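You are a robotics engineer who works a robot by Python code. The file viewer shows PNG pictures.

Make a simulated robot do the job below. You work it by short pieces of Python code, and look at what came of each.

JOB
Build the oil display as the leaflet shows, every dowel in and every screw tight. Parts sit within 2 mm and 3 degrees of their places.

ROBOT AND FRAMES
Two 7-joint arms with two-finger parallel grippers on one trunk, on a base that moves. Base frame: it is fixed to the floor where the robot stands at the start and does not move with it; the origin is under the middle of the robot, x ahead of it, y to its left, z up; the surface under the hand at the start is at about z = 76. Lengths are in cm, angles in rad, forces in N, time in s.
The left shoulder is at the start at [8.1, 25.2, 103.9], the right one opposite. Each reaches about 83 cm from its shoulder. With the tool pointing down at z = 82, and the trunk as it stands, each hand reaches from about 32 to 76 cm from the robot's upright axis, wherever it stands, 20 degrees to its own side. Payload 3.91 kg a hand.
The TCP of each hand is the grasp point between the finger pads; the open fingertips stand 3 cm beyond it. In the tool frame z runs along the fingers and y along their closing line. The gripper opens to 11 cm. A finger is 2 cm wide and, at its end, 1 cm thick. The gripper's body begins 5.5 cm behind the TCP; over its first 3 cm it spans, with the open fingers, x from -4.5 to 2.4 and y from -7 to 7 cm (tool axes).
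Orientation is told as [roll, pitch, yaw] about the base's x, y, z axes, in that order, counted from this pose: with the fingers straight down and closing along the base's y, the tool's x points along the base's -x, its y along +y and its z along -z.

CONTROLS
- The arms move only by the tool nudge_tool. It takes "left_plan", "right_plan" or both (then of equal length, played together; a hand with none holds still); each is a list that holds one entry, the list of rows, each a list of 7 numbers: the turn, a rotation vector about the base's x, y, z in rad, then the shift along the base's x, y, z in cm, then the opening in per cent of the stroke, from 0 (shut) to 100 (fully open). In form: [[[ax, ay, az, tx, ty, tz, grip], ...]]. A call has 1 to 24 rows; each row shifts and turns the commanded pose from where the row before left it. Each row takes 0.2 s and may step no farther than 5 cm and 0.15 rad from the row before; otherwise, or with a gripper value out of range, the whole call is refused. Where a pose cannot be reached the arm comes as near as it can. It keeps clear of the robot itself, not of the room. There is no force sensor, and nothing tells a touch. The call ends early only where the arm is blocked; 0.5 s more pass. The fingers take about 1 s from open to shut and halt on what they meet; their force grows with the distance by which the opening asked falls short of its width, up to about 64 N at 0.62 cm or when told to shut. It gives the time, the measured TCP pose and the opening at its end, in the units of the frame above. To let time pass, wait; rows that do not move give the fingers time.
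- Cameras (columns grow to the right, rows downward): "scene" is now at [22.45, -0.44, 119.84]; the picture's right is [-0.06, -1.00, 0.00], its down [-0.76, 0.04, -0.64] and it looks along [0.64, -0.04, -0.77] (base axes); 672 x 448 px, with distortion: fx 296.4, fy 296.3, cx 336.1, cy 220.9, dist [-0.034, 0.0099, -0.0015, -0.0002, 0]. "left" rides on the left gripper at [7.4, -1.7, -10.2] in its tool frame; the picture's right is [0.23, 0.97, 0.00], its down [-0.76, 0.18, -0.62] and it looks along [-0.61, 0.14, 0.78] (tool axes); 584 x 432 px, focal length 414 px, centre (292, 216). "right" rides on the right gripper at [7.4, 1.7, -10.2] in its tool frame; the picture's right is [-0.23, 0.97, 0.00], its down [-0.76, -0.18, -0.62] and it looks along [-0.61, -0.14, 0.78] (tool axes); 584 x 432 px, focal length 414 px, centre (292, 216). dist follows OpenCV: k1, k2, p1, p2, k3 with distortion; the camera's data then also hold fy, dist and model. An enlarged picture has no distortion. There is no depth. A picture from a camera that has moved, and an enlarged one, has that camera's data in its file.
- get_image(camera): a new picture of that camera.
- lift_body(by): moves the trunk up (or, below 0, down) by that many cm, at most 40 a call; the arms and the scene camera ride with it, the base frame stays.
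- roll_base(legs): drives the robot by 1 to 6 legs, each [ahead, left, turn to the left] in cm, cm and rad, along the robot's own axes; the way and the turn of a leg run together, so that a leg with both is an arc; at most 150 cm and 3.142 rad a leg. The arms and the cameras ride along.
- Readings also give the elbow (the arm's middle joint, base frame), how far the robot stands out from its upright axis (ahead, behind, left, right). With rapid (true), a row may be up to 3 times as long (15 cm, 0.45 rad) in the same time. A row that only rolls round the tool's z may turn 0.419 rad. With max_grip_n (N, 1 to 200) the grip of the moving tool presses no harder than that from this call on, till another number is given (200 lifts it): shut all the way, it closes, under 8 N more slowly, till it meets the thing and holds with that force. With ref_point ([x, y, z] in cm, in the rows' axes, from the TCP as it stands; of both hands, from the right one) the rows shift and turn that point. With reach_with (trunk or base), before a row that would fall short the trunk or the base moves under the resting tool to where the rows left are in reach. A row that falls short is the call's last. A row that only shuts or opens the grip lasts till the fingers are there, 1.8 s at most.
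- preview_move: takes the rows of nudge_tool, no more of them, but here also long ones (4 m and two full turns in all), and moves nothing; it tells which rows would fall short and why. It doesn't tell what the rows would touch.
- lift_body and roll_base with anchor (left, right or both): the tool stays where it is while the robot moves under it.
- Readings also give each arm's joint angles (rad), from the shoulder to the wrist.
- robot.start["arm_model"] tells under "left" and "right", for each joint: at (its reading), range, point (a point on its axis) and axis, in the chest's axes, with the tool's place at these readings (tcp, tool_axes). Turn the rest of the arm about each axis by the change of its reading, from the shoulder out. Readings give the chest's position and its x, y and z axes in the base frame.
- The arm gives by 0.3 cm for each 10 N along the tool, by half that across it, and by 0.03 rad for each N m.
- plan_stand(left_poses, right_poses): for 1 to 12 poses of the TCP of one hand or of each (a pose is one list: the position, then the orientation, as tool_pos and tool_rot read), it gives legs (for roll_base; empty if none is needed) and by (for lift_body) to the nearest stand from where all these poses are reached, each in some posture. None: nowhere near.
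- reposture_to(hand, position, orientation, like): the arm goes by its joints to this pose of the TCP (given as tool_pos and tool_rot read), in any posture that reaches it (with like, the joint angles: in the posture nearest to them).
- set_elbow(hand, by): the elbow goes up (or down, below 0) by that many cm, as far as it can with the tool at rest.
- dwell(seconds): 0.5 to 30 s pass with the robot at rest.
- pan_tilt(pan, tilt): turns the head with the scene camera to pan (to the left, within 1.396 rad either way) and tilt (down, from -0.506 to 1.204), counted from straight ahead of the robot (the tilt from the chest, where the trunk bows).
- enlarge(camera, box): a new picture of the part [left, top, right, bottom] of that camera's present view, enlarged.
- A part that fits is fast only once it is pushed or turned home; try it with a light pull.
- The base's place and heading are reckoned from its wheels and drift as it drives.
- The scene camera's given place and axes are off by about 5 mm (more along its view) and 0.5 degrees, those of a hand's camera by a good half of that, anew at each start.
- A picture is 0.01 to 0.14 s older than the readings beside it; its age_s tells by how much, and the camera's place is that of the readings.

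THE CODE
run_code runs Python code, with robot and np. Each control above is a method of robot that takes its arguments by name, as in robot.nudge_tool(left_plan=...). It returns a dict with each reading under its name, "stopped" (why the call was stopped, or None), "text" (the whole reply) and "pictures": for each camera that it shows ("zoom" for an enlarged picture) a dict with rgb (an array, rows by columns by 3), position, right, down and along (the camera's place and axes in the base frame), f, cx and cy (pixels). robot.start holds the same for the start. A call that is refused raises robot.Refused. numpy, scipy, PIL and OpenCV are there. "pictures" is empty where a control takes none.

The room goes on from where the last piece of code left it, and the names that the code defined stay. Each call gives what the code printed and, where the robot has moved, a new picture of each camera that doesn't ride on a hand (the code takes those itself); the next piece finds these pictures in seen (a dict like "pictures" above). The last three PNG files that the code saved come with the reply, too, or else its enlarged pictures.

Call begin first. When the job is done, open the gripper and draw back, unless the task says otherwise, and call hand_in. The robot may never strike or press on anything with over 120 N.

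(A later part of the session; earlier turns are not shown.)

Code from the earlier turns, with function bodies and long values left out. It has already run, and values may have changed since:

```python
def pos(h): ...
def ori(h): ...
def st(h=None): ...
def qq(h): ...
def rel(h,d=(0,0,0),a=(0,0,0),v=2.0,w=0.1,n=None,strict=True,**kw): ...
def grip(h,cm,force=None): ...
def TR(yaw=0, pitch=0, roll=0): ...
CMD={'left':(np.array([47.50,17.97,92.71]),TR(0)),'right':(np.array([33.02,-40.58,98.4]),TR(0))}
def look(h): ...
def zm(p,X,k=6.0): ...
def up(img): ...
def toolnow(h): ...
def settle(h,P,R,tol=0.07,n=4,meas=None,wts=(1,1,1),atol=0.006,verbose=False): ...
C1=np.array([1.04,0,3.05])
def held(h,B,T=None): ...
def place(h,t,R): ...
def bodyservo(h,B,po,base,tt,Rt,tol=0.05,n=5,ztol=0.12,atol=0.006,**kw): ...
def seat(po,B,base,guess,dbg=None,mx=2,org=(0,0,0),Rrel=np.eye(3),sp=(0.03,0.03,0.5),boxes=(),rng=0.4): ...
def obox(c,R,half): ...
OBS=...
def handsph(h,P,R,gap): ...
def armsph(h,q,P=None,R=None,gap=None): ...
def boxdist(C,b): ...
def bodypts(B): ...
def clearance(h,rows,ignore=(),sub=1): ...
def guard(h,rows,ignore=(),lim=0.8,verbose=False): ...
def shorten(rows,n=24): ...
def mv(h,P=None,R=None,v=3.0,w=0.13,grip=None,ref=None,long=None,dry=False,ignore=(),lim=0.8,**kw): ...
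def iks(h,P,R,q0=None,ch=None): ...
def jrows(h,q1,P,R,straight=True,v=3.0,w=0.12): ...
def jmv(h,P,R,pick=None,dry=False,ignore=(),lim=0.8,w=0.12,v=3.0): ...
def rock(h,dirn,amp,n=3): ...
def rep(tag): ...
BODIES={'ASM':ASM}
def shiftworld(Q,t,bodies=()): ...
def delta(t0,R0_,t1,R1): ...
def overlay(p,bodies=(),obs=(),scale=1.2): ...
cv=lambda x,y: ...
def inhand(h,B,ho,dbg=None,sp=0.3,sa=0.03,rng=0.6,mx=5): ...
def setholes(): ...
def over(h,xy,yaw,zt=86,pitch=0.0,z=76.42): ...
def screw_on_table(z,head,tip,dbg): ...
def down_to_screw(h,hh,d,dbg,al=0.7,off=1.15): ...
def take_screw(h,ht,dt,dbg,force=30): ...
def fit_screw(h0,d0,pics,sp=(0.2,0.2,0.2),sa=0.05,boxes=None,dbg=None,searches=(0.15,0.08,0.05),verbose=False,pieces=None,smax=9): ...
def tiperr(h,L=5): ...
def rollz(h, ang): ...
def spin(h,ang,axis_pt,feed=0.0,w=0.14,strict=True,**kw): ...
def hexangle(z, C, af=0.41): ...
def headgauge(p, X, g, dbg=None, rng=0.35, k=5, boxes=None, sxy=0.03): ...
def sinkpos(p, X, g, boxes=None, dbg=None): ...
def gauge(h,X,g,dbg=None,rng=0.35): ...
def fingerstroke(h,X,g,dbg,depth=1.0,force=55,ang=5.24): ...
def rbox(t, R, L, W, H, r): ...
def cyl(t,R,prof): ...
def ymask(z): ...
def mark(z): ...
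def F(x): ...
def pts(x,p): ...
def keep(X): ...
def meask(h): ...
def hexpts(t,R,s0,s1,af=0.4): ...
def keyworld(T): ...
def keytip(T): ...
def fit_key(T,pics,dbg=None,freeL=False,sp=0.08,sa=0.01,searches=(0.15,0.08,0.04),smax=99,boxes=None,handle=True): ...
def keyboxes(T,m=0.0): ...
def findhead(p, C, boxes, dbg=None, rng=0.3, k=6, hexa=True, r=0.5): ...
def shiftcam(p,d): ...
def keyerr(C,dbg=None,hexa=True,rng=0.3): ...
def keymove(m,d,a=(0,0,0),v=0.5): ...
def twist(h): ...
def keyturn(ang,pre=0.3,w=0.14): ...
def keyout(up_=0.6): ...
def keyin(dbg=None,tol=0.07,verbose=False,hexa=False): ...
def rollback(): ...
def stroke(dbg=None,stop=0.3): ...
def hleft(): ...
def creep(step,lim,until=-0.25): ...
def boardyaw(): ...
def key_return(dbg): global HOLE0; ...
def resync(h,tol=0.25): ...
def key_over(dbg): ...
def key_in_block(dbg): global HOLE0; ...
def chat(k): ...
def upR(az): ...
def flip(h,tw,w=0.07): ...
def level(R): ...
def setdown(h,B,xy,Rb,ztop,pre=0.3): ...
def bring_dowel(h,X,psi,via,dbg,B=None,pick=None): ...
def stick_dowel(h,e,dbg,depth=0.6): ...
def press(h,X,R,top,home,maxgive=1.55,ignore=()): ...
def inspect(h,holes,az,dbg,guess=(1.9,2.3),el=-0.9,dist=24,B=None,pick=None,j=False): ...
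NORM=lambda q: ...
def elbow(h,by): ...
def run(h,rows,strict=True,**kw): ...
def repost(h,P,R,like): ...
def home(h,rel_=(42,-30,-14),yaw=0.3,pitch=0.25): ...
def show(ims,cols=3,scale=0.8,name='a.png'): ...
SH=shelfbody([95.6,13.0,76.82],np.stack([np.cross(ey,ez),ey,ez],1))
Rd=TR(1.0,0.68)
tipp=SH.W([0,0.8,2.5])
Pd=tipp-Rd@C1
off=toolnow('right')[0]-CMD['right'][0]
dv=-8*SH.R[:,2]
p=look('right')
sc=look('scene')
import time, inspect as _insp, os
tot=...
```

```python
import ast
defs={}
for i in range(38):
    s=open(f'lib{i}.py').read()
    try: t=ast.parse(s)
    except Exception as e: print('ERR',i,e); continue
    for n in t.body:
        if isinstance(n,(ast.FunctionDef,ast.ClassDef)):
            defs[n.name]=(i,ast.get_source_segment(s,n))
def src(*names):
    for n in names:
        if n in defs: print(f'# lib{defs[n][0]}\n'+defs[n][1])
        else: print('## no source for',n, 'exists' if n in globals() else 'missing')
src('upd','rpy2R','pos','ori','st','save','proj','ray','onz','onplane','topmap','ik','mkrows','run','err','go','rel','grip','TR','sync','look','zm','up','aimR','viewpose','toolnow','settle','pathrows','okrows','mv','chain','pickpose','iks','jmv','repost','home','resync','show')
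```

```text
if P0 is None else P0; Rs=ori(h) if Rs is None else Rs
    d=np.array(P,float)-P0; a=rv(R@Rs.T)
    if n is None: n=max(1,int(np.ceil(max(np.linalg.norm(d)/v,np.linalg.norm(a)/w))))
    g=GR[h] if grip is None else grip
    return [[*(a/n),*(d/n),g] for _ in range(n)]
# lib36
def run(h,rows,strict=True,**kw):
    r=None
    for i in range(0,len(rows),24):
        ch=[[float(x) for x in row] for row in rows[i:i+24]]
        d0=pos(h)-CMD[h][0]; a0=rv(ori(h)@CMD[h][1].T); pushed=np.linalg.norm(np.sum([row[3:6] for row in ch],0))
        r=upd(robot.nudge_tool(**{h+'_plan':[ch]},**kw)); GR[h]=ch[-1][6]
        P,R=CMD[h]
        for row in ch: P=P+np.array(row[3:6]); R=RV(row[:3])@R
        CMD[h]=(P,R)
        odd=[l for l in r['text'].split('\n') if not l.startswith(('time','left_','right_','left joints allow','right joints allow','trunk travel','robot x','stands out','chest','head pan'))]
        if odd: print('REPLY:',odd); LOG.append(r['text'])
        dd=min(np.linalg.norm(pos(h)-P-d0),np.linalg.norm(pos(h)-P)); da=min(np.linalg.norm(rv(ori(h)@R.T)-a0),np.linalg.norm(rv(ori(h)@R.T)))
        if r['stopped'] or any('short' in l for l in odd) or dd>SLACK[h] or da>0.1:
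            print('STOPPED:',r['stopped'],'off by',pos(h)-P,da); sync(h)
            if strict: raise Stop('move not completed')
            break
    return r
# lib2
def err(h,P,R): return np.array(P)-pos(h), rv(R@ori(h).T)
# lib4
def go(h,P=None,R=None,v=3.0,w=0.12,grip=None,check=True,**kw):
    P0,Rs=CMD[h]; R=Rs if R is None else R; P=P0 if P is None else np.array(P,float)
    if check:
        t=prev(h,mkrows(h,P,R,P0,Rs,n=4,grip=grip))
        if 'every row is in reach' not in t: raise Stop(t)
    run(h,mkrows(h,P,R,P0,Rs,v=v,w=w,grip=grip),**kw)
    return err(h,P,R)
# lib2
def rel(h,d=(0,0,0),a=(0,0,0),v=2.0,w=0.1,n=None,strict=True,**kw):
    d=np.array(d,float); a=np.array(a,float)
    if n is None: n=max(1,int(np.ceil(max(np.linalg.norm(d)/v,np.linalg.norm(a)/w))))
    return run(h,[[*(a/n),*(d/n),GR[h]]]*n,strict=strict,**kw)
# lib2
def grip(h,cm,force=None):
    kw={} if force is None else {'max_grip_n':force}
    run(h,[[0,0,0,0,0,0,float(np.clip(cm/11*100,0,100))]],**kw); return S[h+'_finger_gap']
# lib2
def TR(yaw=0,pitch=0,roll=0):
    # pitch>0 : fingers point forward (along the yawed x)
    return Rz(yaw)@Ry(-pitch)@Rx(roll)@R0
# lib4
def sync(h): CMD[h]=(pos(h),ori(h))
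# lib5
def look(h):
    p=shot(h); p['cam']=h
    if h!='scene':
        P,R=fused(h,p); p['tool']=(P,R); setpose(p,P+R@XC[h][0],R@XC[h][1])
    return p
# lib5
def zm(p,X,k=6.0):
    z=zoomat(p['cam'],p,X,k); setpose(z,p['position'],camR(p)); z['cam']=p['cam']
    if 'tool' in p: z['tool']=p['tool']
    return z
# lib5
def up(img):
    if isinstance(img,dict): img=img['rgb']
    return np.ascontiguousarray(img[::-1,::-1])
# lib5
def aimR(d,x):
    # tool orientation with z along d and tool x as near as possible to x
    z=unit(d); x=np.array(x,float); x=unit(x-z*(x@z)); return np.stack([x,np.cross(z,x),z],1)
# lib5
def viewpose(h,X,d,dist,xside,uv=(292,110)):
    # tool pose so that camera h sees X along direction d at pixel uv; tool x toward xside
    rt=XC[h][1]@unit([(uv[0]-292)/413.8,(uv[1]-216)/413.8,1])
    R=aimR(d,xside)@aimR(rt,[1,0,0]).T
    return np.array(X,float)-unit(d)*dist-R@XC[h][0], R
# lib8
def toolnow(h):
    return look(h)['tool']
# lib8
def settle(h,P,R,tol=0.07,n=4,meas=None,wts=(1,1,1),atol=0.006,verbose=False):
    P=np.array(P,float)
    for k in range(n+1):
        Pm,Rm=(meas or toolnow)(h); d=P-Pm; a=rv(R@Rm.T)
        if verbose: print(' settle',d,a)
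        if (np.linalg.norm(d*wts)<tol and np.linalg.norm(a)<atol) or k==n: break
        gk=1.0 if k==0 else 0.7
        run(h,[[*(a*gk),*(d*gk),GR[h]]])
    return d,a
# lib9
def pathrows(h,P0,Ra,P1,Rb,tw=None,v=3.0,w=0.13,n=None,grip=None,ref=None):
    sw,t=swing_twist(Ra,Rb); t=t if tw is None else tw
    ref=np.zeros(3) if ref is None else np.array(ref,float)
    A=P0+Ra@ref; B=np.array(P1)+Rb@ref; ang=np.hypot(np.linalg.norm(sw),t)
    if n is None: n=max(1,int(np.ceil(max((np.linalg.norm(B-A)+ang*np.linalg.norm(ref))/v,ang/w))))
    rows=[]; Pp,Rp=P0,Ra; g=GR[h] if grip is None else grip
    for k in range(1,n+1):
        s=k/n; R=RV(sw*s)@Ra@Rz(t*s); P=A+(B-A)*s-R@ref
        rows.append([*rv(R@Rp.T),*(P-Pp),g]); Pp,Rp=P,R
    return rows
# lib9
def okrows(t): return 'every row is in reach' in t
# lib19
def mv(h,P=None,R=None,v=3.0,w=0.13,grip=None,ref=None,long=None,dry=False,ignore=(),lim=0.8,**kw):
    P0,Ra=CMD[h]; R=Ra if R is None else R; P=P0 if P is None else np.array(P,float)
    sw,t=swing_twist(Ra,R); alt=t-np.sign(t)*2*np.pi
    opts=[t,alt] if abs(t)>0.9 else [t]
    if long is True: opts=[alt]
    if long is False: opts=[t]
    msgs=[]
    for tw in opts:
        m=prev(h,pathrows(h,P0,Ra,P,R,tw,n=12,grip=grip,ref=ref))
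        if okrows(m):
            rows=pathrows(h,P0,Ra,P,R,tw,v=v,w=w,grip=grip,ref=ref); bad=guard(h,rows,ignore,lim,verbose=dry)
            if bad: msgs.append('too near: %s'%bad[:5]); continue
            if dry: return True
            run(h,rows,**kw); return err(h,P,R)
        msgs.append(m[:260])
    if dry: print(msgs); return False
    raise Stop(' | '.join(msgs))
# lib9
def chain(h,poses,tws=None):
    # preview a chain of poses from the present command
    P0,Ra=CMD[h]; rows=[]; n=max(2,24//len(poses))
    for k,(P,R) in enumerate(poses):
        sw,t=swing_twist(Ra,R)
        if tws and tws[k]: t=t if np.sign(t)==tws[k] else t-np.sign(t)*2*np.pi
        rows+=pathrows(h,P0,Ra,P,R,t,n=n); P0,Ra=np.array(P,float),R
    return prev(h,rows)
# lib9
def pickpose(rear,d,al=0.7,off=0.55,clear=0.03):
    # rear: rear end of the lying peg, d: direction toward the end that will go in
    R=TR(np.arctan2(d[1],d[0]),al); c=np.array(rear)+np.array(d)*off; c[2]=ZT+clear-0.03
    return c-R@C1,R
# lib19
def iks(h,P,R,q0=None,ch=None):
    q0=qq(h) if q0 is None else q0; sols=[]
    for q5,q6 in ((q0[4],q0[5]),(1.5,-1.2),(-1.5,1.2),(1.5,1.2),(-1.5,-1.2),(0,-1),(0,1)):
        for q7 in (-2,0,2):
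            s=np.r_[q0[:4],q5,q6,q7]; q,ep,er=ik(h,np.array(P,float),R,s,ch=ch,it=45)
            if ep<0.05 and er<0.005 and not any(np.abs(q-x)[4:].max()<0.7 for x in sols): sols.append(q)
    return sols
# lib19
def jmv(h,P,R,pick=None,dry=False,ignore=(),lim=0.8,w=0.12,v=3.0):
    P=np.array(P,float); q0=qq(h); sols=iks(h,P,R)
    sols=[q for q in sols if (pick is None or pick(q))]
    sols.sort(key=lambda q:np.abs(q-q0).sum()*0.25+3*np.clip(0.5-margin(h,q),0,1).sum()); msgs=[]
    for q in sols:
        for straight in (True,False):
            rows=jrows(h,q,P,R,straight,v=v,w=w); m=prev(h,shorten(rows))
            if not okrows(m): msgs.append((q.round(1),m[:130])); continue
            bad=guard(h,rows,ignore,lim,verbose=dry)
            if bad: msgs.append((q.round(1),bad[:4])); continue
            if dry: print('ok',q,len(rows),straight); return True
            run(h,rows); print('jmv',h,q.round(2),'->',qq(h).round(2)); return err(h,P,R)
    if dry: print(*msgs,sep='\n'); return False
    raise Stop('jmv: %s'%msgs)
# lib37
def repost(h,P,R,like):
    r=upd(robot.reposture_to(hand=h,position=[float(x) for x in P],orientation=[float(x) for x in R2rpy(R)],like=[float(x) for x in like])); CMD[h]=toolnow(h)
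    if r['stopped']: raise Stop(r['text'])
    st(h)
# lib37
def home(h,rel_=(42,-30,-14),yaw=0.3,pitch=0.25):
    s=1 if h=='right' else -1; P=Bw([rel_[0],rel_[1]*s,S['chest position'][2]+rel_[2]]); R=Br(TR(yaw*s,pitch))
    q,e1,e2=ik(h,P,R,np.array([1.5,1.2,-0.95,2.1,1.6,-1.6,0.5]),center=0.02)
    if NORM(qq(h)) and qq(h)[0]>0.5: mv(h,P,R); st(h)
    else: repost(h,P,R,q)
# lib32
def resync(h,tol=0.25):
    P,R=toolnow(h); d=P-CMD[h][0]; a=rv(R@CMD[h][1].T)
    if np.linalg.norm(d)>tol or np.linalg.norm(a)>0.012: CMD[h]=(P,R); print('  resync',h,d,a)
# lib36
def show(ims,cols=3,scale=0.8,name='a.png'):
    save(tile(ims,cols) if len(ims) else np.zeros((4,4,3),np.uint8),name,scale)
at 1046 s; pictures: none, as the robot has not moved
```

```python
src('Body','bodysegs','coarse','fitbody','loc','bodytiles','tiles','pegservo','find_dowel','pick_dowel','adddowel','press','fit_dowel','watch','sethb','held','place','track','bodyservo','insR','pegboxes')
```

```text
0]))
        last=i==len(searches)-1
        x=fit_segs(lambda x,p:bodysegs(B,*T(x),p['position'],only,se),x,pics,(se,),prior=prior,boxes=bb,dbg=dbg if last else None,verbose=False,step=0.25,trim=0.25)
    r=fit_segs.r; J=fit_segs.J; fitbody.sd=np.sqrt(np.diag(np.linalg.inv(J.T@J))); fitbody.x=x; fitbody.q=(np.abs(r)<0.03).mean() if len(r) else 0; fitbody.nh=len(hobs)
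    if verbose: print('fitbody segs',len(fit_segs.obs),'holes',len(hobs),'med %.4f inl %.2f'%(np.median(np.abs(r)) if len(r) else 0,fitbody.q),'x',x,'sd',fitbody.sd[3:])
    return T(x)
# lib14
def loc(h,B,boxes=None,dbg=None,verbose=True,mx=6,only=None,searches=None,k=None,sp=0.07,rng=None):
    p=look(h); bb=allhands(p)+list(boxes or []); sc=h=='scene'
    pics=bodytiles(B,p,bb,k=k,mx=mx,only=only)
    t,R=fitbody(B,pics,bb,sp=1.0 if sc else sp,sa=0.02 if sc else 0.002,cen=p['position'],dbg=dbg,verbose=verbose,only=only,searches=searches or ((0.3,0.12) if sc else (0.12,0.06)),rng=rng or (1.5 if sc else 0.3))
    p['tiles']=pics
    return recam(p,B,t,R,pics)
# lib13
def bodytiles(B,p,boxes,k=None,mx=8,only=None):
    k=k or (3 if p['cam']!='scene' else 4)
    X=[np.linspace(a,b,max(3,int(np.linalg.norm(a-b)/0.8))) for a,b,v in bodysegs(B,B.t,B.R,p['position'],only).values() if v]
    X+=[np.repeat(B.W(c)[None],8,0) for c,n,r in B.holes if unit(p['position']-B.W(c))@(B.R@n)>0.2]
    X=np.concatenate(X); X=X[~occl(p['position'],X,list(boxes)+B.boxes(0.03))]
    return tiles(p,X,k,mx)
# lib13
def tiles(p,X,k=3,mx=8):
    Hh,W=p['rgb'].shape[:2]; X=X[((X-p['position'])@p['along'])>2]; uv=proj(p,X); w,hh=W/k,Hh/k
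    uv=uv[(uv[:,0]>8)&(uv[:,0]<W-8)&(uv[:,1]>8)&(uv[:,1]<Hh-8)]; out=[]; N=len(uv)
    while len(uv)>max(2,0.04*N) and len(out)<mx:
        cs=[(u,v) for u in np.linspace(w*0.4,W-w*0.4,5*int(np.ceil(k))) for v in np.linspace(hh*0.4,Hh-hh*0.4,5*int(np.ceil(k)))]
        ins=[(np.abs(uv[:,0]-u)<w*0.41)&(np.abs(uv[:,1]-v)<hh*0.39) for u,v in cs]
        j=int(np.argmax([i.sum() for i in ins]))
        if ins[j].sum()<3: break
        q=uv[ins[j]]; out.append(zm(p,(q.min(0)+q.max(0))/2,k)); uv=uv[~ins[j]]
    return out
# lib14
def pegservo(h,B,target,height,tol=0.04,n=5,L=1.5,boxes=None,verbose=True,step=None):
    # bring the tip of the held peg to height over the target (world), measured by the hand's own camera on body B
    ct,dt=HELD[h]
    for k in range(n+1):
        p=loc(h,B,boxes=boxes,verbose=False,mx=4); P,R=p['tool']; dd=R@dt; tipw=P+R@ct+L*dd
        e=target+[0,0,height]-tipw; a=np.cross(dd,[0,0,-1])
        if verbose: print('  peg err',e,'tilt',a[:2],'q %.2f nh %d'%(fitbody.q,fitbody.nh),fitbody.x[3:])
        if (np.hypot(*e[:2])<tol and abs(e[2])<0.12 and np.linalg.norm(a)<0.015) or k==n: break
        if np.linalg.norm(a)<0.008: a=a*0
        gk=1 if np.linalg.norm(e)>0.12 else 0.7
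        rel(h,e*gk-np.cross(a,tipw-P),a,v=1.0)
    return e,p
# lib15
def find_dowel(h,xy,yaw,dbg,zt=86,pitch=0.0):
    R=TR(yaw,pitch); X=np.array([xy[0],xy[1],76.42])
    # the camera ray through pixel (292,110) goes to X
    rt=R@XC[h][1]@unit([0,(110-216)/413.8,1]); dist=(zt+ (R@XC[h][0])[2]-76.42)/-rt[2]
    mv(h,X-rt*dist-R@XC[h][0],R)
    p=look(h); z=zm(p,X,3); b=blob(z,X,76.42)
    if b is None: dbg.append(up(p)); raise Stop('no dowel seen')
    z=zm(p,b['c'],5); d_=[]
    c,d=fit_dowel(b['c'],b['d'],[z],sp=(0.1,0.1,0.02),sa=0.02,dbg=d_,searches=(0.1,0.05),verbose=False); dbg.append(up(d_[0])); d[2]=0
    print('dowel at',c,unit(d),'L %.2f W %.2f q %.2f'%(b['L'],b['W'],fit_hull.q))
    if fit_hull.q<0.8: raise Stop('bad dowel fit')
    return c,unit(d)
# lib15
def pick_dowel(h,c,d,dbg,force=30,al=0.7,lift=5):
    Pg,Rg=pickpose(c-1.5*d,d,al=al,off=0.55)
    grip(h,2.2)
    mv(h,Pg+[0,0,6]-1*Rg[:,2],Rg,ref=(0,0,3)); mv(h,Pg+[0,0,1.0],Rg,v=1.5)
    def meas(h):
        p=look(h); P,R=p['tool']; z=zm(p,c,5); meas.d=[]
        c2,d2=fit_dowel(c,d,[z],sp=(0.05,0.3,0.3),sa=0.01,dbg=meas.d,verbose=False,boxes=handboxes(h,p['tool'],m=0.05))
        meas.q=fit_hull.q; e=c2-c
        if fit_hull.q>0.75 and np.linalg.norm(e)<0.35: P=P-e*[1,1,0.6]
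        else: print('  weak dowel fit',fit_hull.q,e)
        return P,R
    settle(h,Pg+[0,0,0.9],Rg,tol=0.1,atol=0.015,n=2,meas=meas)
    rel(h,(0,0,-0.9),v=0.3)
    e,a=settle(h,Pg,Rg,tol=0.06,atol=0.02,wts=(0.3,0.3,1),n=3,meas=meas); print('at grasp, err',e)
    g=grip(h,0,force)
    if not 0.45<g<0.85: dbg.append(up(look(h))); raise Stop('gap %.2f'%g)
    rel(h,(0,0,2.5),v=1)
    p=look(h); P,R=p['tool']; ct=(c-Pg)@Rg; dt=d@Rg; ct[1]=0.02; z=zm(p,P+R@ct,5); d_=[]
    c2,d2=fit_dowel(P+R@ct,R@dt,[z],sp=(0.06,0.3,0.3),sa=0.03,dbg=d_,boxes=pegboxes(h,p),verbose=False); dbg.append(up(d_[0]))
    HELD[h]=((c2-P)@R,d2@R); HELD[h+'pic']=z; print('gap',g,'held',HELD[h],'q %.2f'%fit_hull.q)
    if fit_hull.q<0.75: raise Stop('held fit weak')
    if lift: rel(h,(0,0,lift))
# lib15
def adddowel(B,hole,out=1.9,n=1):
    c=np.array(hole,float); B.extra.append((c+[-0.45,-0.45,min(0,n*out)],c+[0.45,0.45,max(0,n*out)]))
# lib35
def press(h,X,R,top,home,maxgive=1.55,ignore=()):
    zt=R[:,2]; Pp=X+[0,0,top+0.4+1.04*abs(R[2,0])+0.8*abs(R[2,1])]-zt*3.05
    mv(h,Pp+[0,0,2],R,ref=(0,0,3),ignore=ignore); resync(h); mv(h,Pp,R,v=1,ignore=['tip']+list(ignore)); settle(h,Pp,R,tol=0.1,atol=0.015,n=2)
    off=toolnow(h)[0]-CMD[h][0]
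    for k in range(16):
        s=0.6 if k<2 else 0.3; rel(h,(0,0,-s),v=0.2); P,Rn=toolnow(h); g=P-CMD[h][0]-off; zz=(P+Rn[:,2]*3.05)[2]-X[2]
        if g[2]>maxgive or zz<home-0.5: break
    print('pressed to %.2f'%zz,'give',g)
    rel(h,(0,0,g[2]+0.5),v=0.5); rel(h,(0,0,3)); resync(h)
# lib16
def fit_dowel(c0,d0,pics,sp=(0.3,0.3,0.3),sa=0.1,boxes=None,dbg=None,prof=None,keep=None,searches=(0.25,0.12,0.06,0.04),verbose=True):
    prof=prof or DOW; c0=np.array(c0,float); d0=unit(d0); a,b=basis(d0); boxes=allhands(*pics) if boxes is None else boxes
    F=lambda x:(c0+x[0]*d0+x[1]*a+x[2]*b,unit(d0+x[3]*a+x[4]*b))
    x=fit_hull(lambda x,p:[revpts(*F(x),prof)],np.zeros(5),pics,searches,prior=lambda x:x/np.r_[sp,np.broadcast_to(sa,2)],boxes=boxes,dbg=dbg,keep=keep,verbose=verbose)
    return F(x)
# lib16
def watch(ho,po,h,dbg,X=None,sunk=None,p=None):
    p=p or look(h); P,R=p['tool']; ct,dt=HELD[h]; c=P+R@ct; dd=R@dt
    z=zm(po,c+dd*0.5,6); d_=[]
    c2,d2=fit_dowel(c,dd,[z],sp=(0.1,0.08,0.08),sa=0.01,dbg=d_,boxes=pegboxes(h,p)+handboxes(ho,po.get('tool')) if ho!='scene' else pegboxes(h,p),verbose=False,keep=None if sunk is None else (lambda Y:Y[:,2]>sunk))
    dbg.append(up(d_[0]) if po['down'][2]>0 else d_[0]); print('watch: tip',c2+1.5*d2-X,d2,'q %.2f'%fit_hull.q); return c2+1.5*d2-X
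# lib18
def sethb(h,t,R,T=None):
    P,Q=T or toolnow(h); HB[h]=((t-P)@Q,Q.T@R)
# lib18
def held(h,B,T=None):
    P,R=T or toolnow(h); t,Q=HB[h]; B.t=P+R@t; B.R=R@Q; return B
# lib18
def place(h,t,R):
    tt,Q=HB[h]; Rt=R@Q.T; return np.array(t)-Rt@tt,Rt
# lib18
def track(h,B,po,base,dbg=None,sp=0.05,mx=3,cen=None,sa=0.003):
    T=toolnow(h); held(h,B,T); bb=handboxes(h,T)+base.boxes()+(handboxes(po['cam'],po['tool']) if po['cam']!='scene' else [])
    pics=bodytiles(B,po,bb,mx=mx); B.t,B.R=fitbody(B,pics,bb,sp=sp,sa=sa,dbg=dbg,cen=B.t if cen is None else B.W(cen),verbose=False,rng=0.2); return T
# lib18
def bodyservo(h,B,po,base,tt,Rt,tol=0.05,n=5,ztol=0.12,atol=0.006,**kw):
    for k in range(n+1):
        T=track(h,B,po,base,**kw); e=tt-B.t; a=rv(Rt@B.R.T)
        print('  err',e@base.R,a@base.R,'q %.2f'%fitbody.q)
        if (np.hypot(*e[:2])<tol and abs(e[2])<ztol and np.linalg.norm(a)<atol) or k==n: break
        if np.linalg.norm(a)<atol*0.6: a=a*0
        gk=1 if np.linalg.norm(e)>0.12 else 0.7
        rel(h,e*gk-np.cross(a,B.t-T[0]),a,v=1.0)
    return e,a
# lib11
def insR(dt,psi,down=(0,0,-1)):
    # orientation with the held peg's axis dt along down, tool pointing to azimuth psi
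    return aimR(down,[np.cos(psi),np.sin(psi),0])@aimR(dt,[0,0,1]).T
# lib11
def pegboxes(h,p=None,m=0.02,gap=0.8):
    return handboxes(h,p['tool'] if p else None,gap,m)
at 1046 s; pictures: none, as the robot has not moved
```

```python
src('obox','handsph','armsph','bodypts','clearance','guard','drive','Bw','Br','lift','head','shiftworld','delta','overlay','upR','flip','level','setdown','bring_dowel','stick_dowel','inspect','findhole','tile','handboxes','allhands')
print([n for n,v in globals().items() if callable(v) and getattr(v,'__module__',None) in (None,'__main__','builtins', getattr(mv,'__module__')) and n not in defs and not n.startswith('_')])
```

```text
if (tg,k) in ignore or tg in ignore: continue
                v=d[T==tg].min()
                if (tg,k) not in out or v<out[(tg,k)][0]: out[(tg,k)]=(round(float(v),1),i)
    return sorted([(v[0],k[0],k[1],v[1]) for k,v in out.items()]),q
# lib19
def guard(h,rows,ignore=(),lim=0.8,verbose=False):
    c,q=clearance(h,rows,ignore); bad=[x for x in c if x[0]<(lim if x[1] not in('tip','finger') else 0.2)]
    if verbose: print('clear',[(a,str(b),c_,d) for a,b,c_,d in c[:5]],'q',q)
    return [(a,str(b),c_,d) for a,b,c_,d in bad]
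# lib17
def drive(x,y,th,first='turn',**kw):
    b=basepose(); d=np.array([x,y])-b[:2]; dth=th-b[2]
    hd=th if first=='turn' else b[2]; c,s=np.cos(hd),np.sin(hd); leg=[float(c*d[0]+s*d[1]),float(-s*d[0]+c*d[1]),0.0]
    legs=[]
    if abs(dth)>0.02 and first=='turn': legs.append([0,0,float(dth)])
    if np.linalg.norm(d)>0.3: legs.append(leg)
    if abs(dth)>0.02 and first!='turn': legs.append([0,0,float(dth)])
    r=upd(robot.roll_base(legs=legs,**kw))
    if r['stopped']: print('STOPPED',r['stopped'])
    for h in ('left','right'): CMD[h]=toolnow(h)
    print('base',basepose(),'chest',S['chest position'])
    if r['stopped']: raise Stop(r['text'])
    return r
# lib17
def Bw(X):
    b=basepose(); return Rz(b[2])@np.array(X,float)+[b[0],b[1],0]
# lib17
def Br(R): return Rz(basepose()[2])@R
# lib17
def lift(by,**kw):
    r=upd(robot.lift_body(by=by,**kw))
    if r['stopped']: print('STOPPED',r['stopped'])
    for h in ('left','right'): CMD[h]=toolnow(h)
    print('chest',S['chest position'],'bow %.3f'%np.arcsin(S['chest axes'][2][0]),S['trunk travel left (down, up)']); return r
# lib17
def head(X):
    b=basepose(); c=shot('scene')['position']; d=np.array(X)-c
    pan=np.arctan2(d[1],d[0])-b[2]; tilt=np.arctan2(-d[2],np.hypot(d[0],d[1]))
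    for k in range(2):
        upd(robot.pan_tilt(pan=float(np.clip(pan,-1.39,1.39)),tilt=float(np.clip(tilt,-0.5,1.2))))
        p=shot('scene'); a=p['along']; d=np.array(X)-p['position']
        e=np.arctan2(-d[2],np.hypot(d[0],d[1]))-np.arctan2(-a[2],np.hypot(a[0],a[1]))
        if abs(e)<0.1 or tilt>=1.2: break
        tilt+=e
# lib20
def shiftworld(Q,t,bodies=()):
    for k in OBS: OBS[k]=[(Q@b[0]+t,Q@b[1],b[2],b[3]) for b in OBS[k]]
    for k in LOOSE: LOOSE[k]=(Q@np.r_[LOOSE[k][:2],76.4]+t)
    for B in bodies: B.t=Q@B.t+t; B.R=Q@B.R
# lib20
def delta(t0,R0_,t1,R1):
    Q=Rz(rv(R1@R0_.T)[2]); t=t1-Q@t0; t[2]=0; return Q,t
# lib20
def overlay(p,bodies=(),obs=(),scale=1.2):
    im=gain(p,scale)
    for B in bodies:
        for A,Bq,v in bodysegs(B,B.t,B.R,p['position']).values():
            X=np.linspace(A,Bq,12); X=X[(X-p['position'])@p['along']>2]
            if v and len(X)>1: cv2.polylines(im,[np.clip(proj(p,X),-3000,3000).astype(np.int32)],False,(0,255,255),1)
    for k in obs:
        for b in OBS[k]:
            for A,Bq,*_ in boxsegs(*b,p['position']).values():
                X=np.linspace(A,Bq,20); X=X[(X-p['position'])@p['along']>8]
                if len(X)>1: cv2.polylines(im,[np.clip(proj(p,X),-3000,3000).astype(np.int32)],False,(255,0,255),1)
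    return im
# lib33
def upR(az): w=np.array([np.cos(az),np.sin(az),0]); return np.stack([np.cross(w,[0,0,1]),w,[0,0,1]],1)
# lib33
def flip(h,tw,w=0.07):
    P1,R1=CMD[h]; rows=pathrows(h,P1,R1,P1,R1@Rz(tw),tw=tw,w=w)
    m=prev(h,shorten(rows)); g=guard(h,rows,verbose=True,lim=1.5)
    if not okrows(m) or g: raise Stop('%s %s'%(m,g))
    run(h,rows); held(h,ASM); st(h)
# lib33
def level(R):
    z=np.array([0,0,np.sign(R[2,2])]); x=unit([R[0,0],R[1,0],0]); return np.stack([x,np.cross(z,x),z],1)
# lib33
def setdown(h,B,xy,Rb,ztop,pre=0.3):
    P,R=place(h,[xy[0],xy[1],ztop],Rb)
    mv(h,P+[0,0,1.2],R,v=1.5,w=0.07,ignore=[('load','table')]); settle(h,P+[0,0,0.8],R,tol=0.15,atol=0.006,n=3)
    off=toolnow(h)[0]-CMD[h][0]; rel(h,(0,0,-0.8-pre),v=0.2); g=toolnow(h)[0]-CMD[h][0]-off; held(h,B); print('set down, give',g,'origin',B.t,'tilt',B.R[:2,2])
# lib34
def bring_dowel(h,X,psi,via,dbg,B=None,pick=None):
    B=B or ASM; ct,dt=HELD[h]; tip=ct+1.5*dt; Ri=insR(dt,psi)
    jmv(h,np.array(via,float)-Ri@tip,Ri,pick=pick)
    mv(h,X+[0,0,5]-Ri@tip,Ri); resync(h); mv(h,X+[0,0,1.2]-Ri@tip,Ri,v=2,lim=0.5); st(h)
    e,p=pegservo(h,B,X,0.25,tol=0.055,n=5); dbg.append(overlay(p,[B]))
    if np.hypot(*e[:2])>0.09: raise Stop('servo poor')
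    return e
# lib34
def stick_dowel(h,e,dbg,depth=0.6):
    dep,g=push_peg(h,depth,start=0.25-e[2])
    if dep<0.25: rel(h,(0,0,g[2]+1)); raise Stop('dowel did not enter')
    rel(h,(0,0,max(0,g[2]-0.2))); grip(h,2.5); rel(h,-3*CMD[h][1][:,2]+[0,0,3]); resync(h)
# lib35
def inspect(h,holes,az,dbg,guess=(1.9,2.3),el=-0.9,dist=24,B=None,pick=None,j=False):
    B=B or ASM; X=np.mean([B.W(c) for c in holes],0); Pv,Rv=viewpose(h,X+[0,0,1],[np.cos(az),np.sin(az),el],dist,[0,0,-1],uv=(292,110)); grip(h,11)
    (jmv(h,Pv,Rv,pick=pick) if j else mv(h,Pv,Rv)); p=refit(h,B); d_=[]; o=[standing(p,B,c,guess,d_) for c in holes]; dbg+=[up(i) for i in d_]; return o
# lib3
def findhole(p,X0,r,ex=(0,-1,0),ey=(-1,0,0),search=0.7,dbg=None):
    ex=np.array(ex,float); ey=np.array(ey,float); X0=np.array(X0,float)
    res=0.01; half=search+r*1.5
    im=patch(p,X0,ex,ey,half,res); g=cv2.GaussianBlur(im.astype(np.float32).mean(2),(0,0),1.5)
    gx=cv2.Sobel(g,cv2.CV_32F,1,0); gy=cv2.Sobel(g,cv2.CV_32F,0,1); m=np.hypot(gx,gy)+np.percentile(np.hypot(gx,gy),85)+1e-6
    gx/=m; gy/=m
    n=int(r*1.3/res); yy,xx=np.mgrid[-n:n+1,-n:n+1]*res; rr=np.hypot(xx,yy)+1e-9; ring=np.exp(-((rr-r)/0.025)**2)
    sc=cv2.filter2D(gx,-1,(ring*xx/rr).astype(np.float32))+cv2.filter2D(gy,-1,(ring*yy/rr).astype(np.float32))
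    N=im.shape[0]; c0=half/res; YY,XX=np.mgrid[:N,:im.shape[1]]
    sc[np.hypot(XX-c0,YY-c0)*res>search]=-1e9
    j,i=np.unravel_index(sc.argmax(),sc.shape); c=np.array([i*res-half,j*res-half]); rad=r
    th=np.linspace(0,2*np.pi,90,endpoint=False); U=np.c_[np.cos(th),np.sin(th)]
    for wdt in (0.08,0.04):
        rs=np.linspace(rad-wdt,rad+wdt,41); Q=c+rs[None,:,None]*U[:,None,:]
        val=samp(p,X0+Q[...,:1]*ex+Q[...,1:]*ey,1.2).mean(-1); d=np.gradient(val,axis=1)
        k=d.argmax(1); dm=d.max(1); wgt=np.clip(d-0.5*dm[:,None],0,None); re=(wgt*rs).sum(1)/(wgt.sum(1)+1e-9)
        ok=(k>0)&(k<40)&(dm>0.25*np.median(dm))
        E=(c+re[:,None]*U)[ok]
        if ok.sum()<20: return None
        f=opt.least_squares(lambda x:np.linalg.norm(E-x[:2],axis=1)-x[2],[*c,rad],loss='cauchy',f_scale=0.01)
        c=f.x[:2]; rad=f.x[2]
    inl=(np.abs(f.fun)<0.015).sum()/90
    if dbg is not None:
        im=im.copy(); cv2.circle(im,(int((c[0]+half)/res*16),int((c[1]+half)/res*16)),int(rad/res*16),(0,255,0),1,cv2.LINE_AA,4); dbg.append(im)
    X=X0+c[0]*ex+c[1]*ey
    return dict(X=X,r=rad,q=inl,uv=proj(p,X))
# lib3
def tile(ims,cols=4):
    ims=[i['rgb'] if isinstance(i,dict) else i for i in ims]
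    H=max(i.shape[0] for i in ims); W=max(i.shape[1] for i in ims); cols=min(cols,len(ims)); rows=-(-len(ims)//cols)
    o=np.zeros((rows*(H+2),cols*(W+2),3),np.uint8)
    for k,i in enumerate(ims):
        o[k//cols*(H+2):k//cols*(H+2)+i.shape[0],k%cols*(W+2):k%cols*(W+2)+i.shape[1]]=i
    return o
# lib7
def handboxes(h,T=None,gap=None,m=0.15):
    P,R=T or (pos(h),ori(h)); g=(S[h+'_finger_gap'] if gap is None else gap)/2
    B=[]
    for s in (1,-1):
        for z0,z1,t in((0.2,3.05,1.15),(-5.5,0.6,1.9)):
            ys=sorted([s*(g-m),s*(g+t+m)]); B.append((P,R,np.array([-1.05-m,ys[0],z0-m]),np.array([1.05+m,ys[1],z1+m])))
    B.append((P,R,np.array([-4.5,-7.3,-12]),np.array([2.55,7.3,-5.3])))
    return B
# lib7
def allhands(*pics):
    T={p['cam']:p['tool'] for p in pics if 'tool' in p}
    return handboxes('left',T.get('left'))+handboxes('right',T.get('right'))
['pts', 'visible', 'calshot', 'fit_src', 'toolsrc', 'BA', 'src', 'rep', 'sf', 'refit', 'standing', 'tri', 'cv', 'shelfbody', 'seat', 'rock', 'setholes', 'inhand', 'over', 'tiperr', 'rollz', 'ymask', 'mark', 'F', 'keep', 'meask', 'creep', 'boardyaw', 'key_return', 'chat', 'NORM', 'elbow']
at 1046 s; pictures: none, as the robot has not moved
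```

```python
src('Body','bodysegs','coarse','fitbody','recam')
```

```text
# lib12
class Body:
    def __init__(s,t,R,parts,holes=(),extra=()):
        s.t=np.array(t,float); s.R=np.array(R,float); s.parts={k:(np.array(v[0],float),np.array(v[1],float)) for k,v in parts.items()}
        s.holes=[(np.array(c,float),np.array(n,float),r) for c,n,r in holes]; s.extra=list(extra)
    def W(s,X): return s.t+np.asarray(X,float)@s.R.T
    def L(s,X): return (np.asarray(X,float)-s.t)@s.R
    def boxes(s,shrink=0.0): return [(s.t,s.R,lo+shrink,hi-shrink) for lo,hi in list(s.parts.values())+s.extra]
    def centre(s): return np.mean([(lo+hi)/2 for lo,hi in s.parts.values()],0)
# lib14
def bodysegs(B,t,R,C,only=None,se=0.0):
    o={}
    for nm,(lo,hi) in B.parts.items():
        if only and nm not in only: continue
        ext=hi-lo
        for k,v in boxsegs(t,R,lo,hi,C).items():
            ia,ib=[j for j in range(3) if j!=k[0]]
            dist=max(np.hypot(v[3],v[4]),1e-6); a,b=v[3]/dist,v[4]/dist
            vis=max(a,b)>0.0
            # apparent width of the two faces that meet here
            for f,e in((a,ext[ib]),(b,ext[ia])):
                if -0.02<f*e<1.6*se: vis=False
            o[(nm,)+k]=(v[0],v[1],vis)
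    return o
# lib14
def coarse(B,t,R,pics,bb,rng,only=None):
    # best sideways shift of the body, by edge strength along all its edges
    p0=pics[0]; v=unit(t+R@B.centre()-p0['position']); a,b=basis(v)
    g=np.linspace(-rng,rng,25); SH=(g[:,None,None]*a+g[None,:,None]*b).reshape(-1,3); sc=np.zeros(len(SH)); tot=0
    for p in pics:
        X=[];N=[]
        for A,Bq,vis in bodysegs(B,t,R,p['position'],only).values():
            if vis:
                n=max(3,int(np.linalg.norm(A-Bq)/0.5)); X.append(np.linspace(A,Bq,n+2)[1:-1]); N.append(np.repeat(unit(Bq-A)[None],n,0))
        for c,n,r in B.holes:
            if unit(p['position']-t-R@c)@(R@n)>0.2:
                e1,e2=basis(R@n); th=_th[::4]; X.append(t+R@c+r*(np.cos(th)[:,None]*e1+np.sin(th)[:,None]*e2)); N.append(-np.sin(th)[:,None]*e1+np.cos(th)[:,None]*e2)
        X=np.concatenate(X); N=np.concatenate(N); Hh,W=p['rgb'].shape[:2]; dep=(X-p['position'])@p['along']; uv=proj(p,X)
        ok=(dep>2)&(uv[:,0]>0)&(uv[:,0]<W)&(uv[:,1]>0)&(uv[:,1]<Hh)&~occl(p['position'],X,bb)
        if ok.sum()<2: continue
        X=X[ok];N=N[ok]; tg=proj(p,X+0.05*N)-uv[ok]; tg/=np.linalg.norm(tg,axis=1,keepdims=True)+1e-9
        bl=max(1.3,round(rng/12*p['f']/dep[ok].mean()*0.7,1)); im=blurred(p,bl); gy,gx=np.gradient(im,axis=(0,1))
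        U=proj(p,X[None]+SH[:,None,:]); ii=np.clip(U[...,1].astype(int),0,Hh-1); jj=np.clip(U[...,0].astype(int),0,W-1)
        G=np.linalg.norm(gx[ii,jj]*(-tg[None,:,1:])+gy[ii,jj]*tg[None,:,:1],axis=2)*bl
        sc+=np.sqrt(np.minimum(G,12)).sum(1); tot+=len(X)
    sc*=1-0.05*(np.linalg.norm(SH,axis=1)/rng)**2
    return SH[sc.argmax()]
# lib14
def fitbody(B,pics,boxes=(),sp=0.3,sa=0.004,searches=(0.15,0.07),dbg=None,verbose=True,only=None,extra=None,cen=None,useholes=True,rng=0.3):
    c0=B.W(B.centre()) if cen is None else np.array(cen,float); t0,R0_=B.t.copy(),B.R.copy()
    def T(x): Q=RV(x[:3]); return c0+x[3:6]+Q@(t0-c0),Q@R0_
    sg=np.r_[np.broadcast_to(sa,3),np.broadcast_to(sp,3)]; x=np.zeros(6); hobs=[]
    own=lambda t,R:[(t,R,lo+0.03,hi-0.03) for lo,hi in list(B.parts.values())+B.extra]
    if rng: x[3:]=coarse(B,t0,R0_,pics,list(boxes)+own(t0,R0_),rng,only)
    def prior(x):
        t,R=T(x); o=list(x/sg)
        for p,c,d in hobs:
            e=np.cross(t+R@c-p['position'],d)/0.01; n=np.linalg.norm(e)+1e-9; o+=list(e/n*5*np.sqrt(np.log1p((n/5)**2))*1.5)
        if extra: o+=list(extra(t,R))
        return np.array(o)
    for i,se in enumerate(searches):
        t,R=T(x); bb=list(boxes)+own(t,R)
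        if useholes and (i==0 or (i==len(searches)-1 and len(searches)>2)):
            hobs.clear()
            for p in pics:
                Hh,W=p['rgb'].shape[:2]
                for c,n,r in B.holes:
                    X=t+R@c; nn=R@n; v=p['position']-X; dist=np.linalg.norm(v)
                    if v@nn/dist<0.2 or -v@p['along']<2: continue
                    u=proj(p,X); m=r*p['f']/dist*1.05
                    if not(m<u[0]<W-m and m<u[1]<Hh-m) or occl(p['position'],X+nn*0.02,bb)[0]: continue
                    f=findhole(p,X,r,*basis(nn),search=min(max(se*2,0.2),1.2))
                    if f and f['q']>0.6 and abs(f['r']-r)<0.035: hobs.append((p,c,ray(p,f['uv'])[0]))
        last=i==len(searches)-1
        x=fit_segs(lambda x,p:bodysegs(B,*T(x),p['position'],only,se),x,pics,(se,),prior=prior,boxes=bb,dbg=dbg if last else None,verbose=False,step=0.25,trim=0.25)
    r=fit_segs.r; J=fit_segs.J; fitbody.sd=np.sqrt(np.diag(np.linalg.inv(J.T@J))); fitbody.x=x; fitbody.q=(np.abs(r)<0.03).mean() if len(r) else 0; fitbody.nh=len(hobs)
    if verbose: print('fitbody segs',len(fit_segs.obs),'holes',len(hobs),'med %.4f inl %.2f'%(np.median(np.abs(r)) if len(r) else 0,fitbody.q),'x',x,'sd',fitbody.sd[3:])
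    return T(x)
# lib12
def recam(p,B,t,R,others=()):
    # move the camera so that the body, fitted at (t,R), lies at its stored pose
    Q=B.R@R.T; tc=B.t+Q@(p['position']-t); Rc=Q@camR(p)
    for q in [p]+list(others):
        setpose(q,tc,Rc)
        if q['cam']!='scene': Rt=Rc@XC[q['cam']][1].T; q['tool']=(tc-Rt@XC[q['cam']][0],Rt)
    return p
at 1046 s; pictures: none, as the robot has not moved
```

```python
src('obox','handsph','armsph','bodypts','clearance','topmap','st','save','onz','push_peg')
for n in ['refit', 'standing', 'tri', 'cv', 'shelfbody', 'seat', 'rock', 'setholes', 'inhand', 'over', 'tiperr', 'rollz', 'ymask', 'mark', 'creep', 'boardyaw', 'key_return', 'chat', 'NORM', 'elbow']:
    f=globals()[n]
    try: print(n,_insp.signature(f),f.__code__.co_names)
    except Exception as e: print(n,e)
```

```text
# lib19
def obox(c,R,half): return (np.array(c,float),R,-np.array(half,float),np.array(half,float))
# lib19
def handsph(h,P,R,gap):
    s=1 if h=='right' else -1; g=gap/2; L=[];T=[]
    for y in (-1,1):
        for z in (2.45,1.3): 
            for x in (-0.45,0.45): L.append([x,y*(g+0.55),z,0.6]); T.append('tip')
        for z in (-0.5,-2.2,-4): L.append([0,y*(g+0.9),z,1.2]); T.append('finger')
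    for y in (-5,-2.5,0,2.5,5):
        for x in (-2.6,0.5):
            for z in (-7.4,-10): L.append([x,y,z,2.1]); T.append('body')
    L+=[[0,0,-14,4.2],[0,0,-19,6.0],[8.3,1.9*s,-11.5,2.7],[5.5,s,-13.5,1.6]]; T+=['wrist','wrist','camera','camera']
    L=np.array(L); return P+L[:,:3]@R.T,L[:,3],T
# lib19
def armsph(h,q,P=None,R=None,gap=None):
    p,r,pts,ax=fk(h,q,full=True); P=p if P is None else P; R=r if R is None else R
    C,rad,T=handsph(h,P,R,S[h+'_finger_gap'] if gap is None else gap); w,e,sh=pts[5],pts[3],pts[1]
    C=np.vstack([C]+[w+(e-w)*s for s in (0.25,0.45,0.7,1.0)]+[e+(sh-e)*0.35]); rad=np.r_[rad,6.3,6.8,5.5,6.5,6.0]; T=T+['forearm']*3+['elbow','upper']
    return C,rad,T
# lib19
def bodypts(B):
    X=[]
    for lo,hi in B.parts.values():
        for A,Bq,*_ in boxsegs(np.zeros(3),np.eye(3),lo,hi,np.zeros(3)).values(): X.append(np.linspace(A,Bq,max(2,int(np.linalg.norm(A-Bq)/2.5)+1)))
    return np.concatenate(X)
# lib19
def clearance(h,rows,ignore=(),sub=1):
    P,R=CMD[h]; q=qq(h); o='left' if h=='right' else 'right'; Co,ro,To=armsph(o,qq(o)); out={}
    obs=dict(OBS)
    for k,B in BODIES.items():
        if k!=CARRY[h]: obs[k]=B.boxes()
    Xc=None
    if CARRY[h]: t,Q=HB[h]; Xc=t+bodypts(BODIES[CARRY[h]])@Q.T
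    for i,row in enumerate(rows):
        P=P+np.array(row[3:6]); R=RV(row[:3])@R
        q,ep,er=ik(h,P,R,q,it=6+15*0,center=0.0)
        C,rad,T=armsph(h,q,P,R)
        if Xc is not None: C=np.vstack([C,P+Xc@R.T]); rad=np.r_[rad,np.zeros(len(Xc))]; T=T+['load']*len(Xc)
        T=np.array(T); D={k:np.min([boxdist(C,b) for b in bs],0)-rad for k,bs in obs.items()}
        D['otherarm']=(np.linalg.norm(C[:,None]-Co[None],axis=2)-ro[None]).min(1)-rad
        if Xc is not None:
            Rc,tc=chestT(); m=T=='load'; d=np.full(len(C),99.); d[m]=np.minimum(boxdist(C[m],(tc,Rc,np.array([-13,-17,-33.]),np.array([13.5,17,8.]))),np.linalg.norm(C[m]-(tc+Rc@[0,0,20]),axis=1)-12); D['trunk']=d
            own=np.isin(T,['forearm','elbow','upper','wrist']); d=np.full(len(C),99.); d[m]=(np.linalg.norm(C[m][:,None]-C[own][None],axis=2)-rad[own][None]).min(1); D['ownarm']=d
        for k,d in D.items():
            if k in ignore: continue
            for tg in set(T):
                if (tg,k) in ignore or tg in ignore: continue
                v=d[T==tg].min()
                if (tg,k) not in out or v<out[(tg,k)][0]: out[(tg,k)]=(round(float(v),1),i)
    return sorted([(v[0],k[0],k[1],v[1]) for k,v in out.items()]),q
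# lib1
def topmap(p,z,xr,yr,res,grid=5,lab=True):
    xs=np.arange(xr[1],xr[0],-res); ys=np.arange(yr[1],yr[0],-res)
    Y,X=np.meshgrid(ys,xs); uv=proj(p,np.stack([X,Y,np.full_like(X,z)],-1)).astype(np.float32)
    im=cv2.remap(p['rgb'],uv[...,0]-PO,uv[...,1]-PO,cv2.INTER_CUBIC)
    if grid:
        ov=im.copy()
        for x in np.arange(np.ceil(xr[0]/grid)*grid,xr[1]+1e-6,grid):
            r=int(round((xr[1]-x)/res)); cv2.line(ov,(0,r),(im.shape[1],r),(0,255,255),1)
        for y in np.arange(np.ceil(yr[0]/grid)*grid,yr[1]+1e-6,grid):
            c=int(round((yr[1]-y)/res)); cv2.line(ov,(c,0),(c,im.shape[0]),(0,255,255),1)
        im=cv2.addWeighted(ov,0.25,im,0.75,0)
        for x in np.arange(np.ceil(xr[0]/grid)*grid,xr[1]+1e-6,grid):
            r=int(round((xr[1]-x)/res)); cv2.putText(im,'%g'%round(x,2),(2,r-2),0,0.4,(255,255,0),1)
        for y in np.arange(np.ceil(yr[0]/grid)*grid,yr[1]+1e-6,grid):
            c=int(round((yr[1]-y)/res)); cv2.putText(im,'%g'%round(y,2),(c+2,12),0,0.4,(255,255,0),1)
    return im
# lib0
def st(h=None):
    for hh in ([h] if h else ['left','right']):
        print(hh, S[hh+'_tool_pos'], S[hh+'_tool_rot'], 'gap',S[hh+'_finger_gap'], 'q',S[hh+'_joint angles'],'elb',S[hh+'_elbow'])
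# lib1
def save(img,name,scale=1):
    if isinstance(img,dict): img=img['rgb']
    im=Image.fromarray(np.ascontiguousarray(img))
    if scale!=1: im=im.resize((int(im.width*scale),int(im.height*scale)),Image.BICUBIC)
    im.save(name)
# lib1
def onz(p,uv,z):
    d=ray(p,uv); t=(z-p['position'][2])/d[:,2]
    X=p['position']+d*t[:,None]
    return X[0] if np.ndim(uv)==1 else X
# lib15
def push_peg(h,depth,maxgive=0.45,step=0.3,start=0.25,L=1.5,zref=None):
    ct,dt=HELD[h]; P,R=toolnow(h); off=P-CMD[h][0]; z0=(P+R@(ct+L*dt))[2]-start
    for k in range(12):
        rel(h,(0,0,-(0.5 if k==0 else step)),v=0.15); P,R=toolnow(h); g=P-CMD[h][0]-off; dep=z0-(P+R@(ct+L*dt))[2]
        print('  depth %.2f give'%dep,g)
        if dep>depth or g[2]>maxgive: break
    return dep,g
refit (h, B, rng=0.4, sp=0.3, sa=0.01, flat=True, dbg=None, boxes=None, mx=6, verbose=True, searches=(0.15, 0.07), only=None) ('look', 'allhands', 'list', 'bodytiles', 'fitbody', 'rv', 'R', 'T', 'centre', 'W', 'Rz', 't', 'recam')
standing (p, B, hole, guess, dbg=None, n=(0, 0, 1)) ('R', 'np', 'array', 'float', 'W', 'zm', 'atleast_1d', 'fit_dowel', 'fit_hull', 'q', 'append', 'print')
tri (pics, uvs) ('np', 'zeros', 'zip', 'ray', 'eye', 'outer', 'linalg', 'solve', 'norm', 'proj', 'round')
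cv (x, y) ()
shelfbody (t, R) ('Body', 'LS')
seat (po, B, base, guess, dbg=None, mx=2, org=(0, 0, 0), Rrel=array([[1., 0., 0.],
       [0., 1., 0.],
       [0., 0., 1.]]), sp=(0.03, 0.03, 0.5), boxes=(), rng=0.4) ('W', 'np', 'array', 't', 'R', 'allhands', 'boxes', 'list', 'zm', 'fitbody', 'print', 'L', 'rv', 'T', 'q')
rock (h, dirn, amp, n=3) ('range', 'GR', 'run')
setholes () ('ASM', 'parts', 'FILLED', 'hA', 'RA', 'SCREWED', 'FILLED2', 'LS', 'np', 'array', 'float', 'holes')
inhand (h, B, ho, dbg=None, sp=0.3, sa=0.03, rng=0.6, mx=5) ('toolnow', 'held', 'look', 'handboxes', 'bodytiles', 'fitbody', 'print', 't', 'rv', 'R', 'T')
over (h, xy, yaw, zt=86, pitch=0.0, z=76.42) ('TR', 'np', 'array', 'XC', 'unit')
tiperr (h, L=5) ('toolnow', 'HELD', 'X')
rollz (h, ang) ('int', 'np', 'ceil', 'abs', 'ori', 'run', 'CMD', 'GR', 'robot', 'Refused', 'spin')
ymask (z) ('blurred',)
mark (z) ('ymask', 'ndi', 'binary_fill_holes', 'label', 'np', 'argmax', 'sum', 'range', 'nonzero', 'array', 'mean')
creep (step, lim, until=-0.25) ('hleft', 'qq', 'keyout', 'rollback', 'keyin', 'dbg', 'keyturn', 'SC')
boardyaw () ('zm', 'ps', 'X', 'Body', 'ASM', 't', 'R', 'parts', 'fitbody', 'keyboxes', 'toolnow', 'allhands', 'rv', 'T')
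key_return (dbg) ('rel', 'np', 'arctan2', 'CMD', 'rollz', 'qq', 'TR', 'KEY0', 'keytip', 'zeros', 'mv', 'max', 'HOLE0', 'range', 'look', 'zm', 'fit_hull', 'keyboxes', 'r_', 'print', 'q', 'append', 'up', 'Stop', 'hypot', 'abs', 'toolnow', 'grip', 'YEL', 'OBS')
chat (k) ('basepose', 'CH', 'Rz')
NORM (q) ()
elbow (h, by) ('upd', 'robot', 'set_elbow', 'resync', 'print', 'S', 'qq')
at 1046 s; pictures: none, as the robot has not moved
```

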